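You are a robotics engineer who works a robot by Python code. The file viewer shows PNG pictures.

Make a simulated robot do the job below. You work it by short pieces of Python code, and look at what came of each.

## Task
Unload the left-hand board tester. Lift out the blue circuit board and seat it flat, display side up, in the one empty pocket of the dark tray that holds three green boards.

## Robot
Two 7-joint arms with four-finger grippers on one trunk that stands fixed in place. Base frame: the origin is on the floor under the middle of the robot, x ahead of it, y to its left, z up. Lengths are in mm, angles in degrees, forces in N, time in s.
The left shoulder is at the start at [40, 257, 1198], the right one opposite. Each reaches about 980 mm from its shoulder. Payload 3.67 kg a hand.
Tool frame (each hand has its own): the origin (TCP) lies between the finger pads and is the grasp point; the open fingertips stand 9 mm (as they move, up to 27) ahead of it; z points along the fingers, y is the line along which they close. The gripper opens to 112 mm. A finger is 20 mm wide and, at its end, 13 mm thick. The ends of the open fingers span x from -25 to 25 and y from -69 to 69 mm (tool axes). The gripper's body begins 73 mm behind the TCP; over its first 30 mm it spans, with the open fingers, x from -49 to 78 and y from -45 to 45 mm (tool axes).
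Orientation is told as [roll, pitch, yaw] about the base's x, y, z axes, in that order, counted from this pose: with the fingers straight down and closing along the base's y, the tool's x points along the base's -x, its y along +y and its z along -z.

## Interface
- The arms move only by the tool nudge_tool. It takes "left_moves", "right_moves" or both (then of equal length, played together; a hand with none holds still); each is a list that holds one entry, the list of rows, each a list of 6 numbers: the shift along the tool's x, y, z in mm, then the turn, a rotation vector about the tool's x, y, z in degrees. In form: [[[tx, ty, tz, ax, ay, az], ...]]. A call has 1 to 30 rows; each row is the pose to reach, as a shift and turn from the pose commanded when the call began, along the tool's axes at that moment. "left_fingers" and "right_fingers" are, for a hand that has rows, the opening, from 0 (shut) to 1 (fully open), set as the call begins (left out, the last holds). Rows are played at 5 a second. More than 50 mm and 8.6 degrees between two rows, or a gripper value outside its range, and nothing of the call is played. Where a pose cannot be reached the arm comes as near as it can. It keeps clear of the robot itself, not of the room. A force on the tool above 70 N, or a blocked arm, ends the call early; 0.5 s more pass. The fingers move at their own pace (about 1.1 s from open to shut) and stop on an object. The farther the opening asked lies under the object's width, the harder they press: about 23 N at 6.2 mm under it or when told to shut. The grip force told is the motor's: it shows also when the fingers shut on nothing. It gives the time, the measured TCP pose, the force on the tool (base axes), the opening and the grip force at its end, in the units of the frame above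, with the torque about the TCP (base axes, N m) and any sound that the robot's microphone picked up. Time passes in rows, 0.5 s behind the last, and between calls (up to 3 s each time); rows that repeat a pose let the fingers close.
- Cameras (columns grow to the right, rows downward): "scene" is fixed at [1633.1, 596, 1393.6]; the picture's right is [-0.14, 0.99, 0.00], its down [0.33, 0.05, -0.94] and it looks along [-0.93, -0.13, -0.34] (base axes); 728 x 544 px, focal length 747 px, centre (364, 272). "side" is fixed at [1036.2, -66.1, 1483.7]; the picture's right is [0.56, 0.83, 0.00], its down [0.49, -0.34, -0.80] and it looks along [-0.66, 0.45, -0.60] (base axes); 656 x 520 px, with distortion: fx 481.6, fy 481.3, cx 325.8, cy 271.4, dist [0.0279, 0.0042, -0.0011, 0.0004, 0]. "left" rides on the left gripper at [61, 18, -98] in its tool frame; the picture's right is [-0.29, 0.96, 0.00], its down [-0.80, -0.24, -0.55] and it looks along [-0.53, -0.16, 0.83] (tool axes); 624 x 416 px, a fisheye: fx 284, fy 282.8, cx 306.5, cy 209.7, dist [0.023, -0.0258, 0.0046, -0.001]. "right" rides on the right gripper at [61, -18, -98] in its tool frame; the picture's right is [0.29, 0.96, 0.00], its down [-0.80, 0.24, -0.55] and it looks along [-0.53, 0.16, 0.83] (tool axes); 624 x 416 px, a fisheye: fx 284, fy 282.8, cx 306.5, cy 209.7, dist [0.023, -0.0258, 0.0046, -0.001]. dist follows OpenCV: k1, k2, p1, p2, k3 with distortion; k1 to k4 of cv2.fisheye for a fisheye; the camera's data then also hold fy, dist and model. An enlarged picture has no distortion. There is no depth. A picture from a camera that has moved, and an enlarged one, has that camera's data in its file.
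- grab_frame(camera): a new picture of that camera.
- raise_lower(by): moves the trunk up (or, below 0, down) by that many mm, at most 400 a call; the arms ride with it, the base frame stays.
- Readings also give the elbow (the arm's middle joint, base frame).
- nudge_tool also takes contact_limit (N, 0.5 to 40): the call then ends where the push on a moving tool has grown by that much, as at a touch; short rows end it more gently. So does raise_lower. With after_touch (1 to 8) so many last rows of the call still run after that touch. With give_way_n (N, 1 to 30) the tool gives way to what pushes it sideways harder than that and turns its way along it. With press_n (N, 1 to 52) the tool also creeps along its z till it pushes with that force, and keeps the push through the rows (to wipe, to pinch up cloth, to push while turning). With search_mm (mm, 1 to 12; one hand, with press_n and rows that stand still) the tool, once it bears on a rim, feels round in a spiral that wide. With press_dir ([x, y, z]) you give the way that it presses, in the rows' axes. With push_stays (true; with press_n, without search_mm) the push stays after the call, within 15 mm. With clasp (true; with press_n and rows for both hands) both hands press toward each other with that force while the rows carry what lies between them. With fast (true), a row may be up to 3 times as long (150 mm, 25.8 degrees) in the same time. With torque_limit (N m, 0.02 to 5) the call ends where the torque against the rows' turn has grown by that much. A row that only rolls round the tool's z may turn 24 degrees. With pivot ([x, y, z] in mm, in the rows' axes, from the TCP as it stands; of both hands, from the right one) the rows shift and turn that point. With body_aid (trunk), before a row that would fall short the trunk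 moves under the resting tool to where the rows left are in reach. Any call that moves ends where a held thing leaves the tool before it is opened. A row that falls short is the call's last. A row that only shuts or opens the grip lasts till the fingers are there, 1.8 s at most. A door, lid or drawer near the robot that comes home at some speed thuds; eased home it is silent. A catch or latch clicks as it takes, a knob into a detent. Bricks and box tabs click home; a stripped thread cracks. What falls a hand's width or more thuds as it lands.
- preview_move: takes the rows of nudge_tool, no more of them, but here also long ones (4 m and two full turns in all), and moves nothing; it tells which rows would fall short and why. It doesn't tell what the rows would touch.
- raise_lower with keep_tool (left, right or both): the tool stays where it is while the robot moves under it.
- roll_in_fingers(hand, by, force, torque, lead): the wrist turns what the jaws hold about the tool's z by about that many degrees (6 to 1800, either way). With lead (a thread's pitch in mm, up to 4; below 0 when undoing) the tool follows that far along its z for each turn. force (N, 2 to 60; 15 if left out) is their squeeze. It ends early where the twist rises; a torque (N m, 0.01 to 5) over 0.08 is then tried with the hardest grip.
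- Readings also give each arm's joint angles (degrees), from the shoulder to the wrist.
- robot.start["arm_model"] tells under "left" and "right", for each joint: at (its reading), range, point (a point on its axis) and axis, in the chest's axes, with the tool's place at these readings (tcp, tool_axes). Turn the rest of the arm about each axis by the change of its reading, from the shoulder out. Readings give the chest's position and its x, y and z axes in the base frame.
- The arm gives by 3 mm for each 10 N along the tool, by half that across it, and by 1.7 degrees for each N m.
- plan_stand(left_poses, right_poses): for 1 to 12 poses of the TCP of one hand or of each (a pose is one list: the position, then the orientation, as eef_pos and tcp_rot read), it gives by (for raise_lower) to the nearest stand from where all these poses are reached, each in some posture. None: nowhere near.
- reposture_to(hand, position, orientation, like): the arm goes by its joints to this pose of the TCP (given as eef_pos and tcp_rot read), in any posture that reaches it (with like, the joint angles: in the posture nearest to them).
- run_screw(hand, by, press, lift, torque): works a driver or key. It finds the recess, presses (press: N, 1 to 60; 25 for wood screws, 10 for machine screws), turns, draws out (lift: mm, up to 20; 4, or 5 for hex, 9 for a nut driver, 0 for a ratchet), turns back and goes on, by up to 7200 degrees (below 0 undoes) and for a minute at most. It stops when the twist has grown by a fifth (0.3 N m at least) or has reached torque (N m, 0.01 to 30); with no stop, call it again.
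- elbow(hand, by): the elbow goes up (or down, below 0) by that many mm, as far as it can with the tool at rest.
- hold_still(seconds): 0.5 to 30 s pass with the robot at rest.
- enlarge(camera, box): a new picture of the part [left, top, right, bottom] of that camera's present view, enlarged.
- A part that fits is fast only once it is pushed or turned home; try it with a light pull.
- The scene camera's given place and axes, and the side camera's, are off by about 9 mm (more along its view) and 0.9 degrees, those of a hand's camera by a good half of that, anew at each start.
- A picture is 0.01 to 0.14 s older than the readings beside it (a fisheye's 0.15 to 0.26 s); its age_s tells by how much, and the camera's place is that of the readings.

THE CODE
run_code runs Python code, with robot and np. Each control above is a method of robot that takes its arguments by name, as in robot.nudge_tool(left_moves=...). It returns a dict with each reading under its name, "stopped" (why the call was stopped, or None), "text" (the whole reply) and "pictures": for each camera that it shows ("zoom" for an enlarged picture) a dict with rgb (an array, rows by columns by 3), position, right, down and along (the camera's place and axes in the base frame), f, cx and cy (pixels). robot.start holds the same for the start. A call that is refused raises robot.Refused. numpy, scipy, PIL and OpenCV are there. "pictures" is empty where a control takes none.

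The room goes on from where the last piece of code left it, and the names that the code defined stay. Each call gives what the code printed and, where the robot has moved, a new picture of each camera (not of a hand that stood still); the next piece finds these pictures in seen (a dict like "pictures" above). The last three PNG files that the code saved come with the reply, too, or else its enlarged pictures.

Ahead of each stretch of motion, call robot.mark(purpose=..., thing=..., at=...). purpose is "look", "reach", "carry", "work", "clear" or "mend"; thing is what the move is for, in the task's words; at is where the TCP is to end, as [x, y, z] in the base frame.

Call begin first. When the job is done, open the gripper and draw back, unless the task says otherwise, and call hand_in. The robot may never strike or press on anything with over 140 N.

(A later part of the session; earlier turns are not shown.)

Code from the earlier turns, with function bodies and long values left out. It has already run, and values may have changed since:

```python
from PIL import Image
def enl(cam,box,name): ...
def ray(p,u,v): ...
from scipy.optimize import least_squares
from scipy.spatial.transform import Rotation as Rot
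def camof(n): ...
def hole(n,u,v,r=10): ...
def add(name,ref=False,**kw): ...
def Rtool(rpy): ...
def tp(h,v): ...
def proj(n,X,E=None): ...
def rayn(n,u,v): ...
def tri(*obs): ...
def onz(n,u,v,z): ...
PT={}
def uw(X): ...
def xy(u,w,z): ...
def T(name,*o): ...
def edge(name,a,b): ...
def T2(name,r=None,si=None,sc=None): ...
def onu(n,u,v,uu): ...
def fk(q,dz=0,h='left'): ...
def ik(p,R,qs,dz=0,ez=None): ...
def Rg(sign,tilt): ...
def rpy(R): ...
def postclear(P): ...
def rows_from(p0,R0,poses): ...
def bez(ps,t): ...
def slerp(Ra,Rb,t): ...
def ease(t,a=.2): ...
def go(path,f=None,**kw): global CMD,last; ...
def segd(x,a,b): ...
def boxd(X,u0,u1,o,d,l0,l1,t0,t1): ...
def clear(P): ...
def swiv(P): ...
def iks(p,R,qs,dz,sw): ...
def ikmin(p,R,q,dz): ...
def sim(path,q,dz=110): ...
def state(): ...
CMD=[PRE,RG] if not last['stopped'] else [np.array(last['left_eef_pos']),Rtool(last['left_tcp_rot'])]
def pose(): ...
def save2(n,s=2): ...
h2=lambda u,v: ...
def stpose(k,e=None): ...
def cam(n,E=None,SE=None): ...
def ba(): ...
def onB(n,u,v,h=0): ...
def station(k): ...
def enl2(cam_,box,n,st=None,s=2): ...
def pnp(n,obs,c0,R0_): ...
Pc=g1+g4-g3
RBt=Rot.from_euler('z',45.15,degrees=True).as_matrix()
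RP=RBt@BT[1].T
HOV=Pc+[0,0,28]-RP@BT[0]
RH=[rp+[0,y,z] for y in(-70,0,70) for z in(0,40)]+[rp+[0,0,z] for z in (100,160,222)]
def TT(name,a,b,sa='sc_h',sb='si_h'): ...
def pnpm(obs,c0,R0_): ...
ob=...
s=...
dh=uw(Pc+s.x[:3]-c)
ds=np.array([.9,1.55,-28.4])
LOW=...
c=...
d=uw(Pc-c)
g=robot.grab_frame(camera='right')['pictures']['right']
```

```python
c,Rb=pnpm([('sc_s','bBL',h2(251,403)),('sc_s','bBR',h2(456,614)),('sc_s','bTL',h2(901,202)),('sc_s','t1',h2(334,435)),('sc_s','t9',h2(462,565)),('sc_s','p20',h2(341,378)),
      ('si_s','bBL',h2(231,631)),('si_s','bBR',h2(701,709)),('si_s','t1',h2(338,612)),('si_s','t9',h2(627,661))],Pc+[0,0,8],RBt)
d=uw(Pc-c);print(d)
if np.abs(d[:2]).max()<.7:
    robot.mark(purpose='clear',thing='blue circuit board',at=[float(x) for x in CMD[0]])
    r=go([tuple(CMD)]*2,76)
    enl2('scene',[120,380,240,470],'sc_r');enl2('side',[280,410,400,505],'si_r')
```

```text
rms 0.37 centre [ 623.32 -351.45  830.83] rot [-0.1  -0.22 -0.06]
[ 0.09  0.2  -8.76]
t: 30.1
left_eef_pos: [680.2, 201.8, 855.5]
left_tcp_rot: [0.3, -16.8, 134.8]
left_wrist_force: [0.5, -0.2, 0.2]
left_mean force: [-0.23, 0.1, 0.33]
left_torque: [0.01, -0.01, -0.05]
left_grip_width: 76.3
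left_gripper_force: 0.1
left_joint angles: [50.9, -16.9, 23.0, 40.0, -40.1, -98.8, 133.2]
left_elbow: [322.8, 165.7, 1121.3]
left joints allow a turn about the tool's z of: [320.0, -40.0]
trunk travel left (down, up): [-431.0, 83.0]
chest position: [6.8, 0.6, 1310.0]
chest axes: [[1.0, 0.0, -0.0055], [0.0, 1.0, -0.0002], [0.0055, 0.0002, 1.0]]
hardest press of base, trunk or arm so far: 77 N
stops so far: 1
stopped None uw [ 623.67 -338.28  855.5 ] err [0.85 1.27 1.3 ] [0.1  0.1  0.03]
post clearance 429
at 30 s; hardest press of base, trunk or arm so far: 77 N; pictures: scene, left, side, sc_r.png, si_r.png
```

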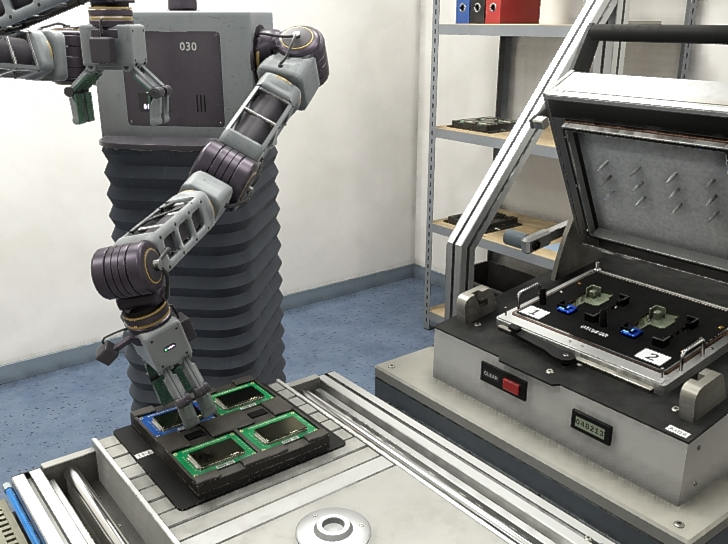

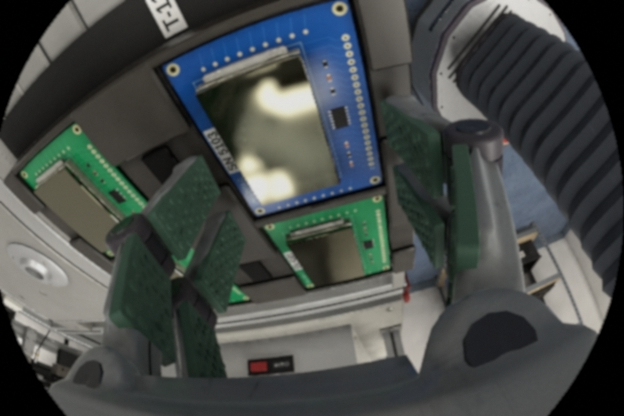

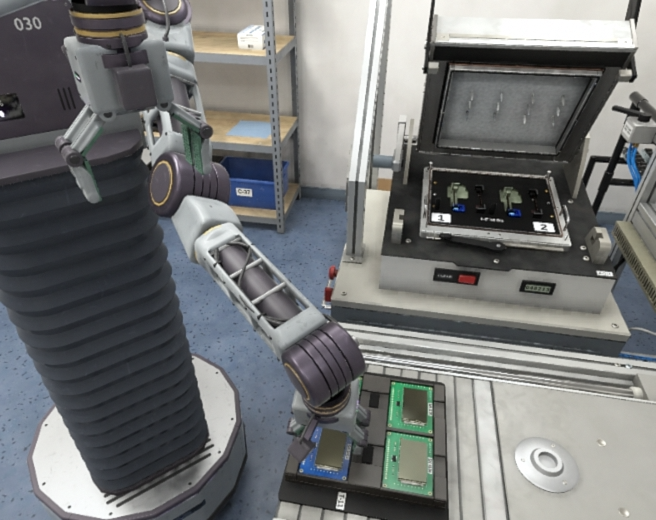

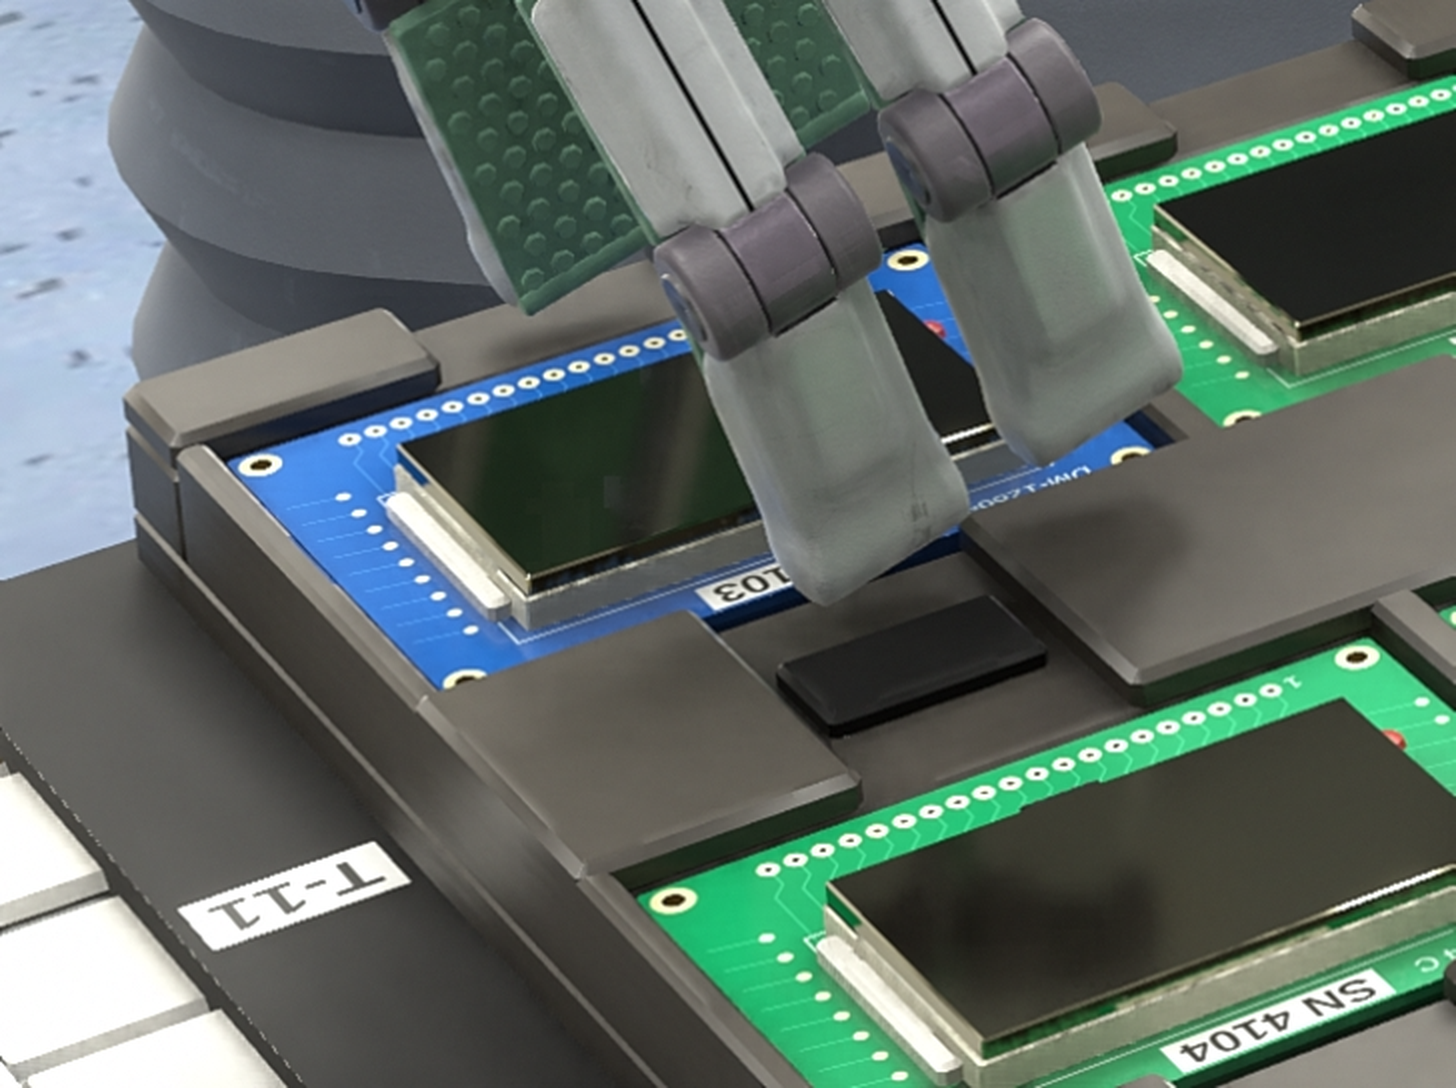

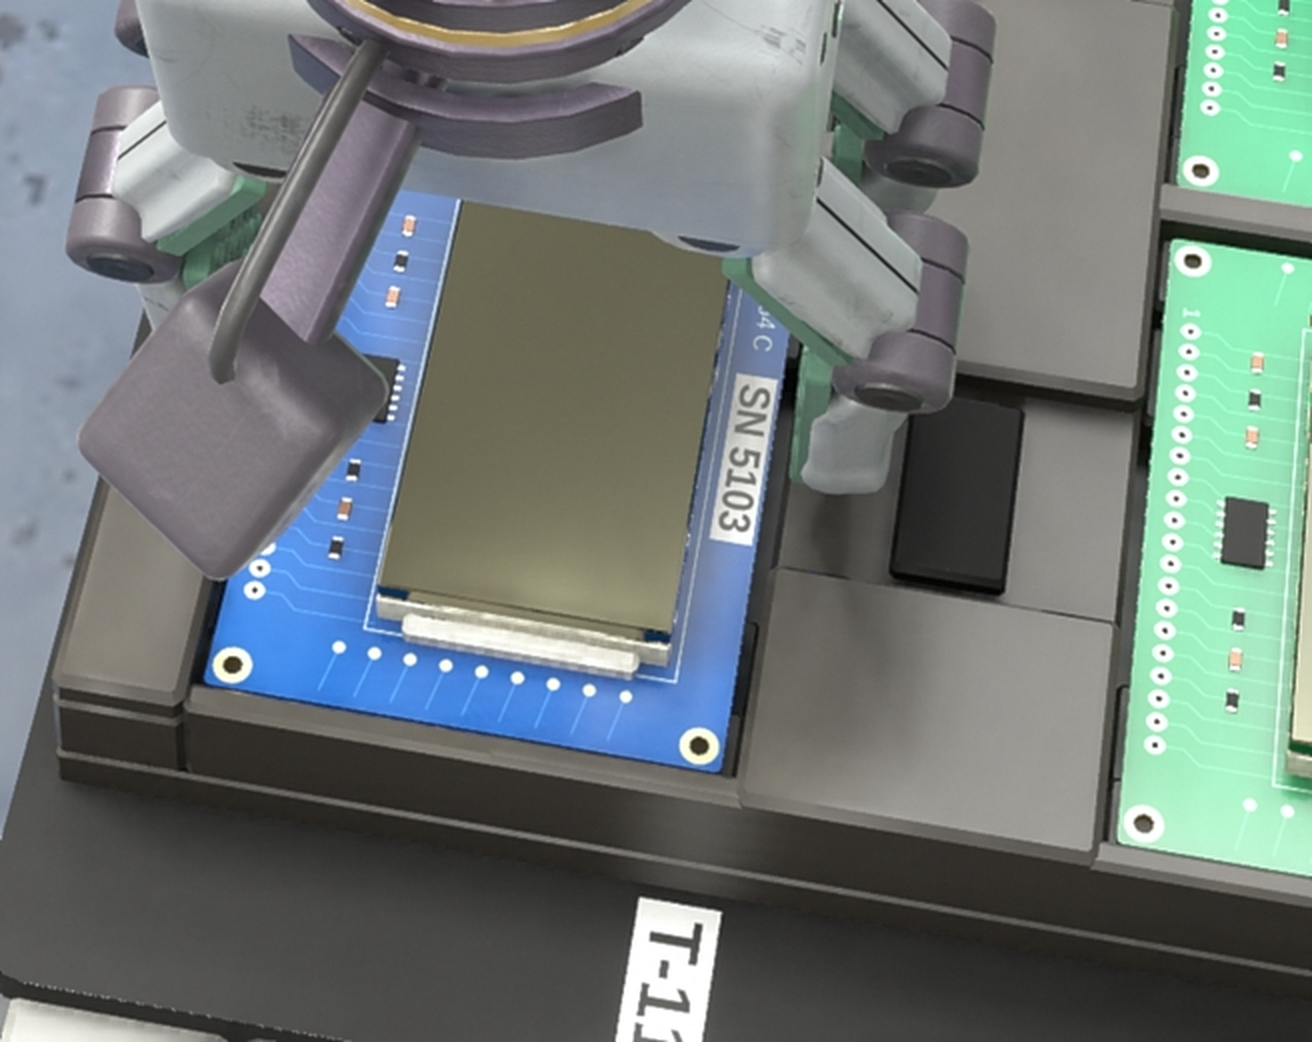

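```python
c,Rb=pnpm([('sc_r','bBL',h2(259,465)),('sc_r','bBR',h2(465,681)),('sc_r','bTL',h2(908,260)),('sc_r','bTR',h2(1133,458)),('sc_r','t1',h2(343,497)),('sc_r','t9',h2(471,630)),('sc_r','p20',h2(349,439)),
      ('si_r','bBL',h2(232,665)),('si_r','bBR',h2(699,745)),('si_r','t1',h2(339,647)),('si_r','t9',h2(626,697))],Pc,RBt)
print(uw(c-Pc))
a=CMD[0].copy();AW=xy(660,-250,975);RA=Rg(-1,6)
away=[(bez([a,a+[0,0,75],AW],ease(i/9,.2)),slerp(CMD[1],RA,ease((i-1)/8))) for i in range(1,10)]
qq=state();m=1e9
for p,R in away:
    qq=ikmin(p,R,qq,113);P_=fk(qq,113)[2];m=min(m,min(segd(x,P_[i],P_[i+1]) for x in RH for i in(2,3,4)))
pv=robot.preview_move(left_moves=[rows_from(*CMD,away)])['text'];print(qq.round(),m,pv)
if abs((c-Pc)[2])<.7 and m>110 and pv=='every row is in reach':
    robot.mark(purpose='clear',thing='blue circuit board',at=[float(x) for x in AW])
    r=go(away,112)
    enl2('scene',[110,360,350,520],'sc_e',None,1);enl2('side',[280,355,460,515],'si_e',None,1);enl2('side',[400,10,520,110],'si_L5',None,1)
```

```text
rms 0.33 centre [ 623.24 -351.16  822.01] rot [ 0.03  0.17 -0.07]
[-0.16  0.09 -0.07]
swivel -120.00014915431655 (386, 'slant')
[  43.  -18.   24.   76.  -37. -113.  113.] 130.03733635131923 every row is in reach
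t: 33.0
left_eef_pos: [643.5, 291.6, 975.4]
left_tcp_rot: [0.3, -6.3, 134.9]
left_wrist_force: [-0.1, 0.3, -0.2]
left_torque: [-0.02, -0.02, -0.01]
left_grip_width: 111.9
left_gripper_force: 0.0
left_joint angles: [41.0, -14.6, 19.8, 78.0, -31.7, -115.6, 115.6]
left_elbow: [287.9, 178.3, 1069.5]
left joints allow a turn about the tool's z of: [280.0, -10.0]
trunk travel left (down, up): [-431.0, 83.0]
chest position: [6.5, 0.9, 1309.5]
chest axes: [[1.0, 0.0, -0.0053], [0.0, 1.0, -0.0005], [0.0053, 0.0005, 1.0]]
hardest press of base, trunk or arm so far: 77 N
stops so far: 1
stopped None uw [ 661.22 -248.83  975.4 ] err [1.22 1.17 0.4 ] [ 0.3   0.3  -0.07]
post clearance 392
at 33 s; hardest press of base, trunk or arm so far: 77 N; pictures: scene, left, side, sc_e.png, si_e.png, si_L5.png
```

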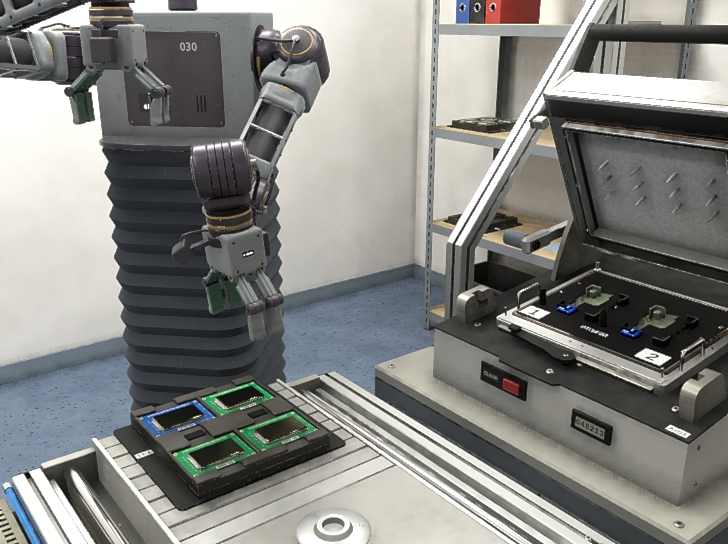

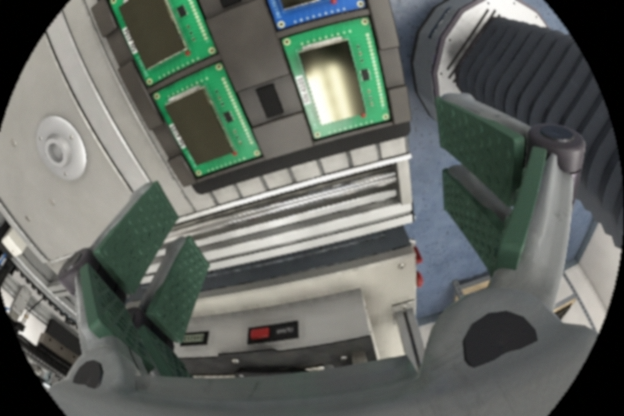

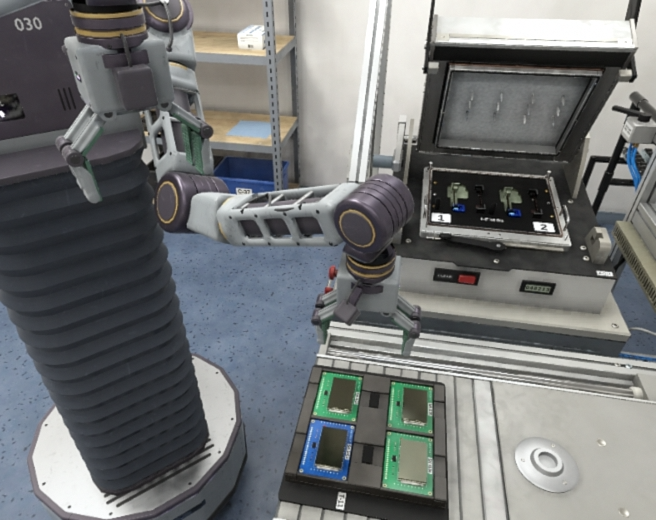

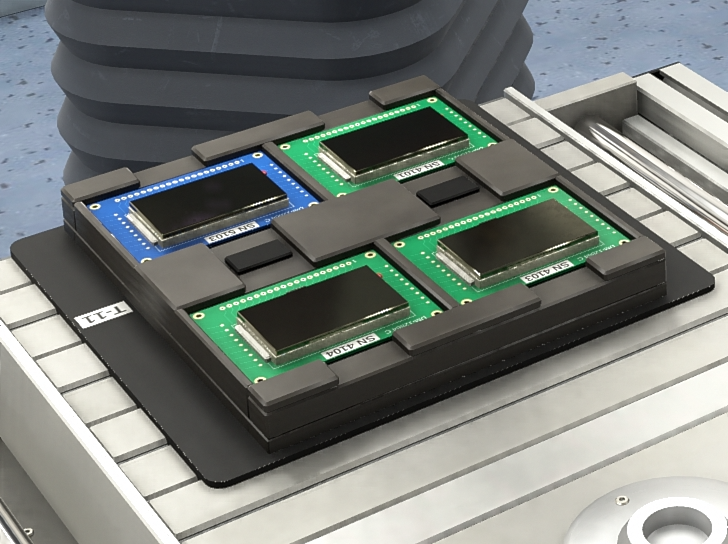

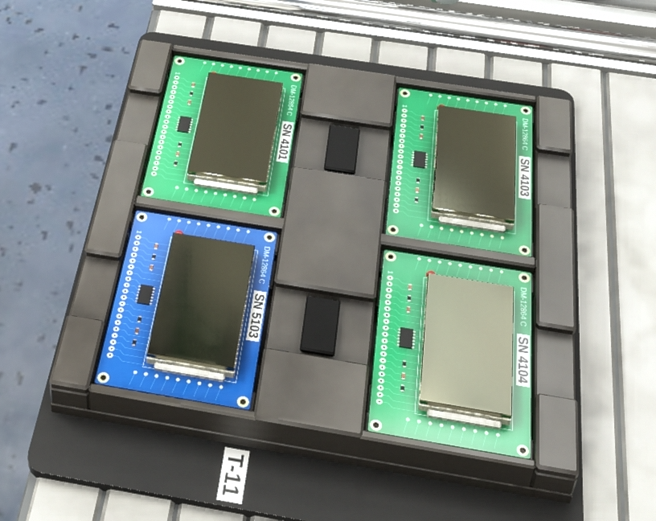

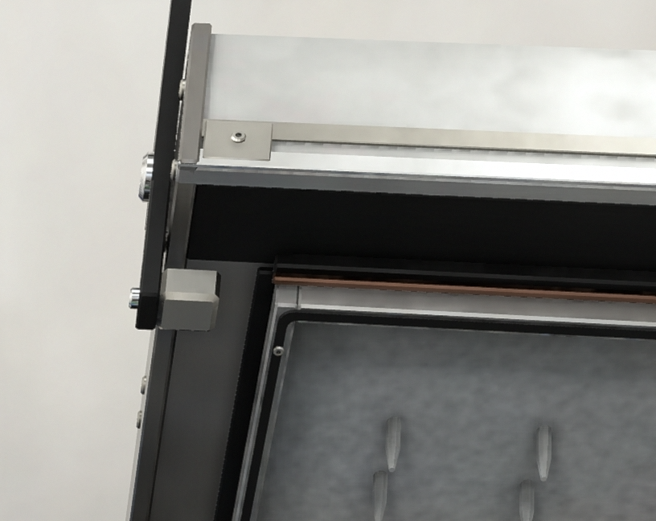

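Request:
hand_in()

```text
Handed in.
```

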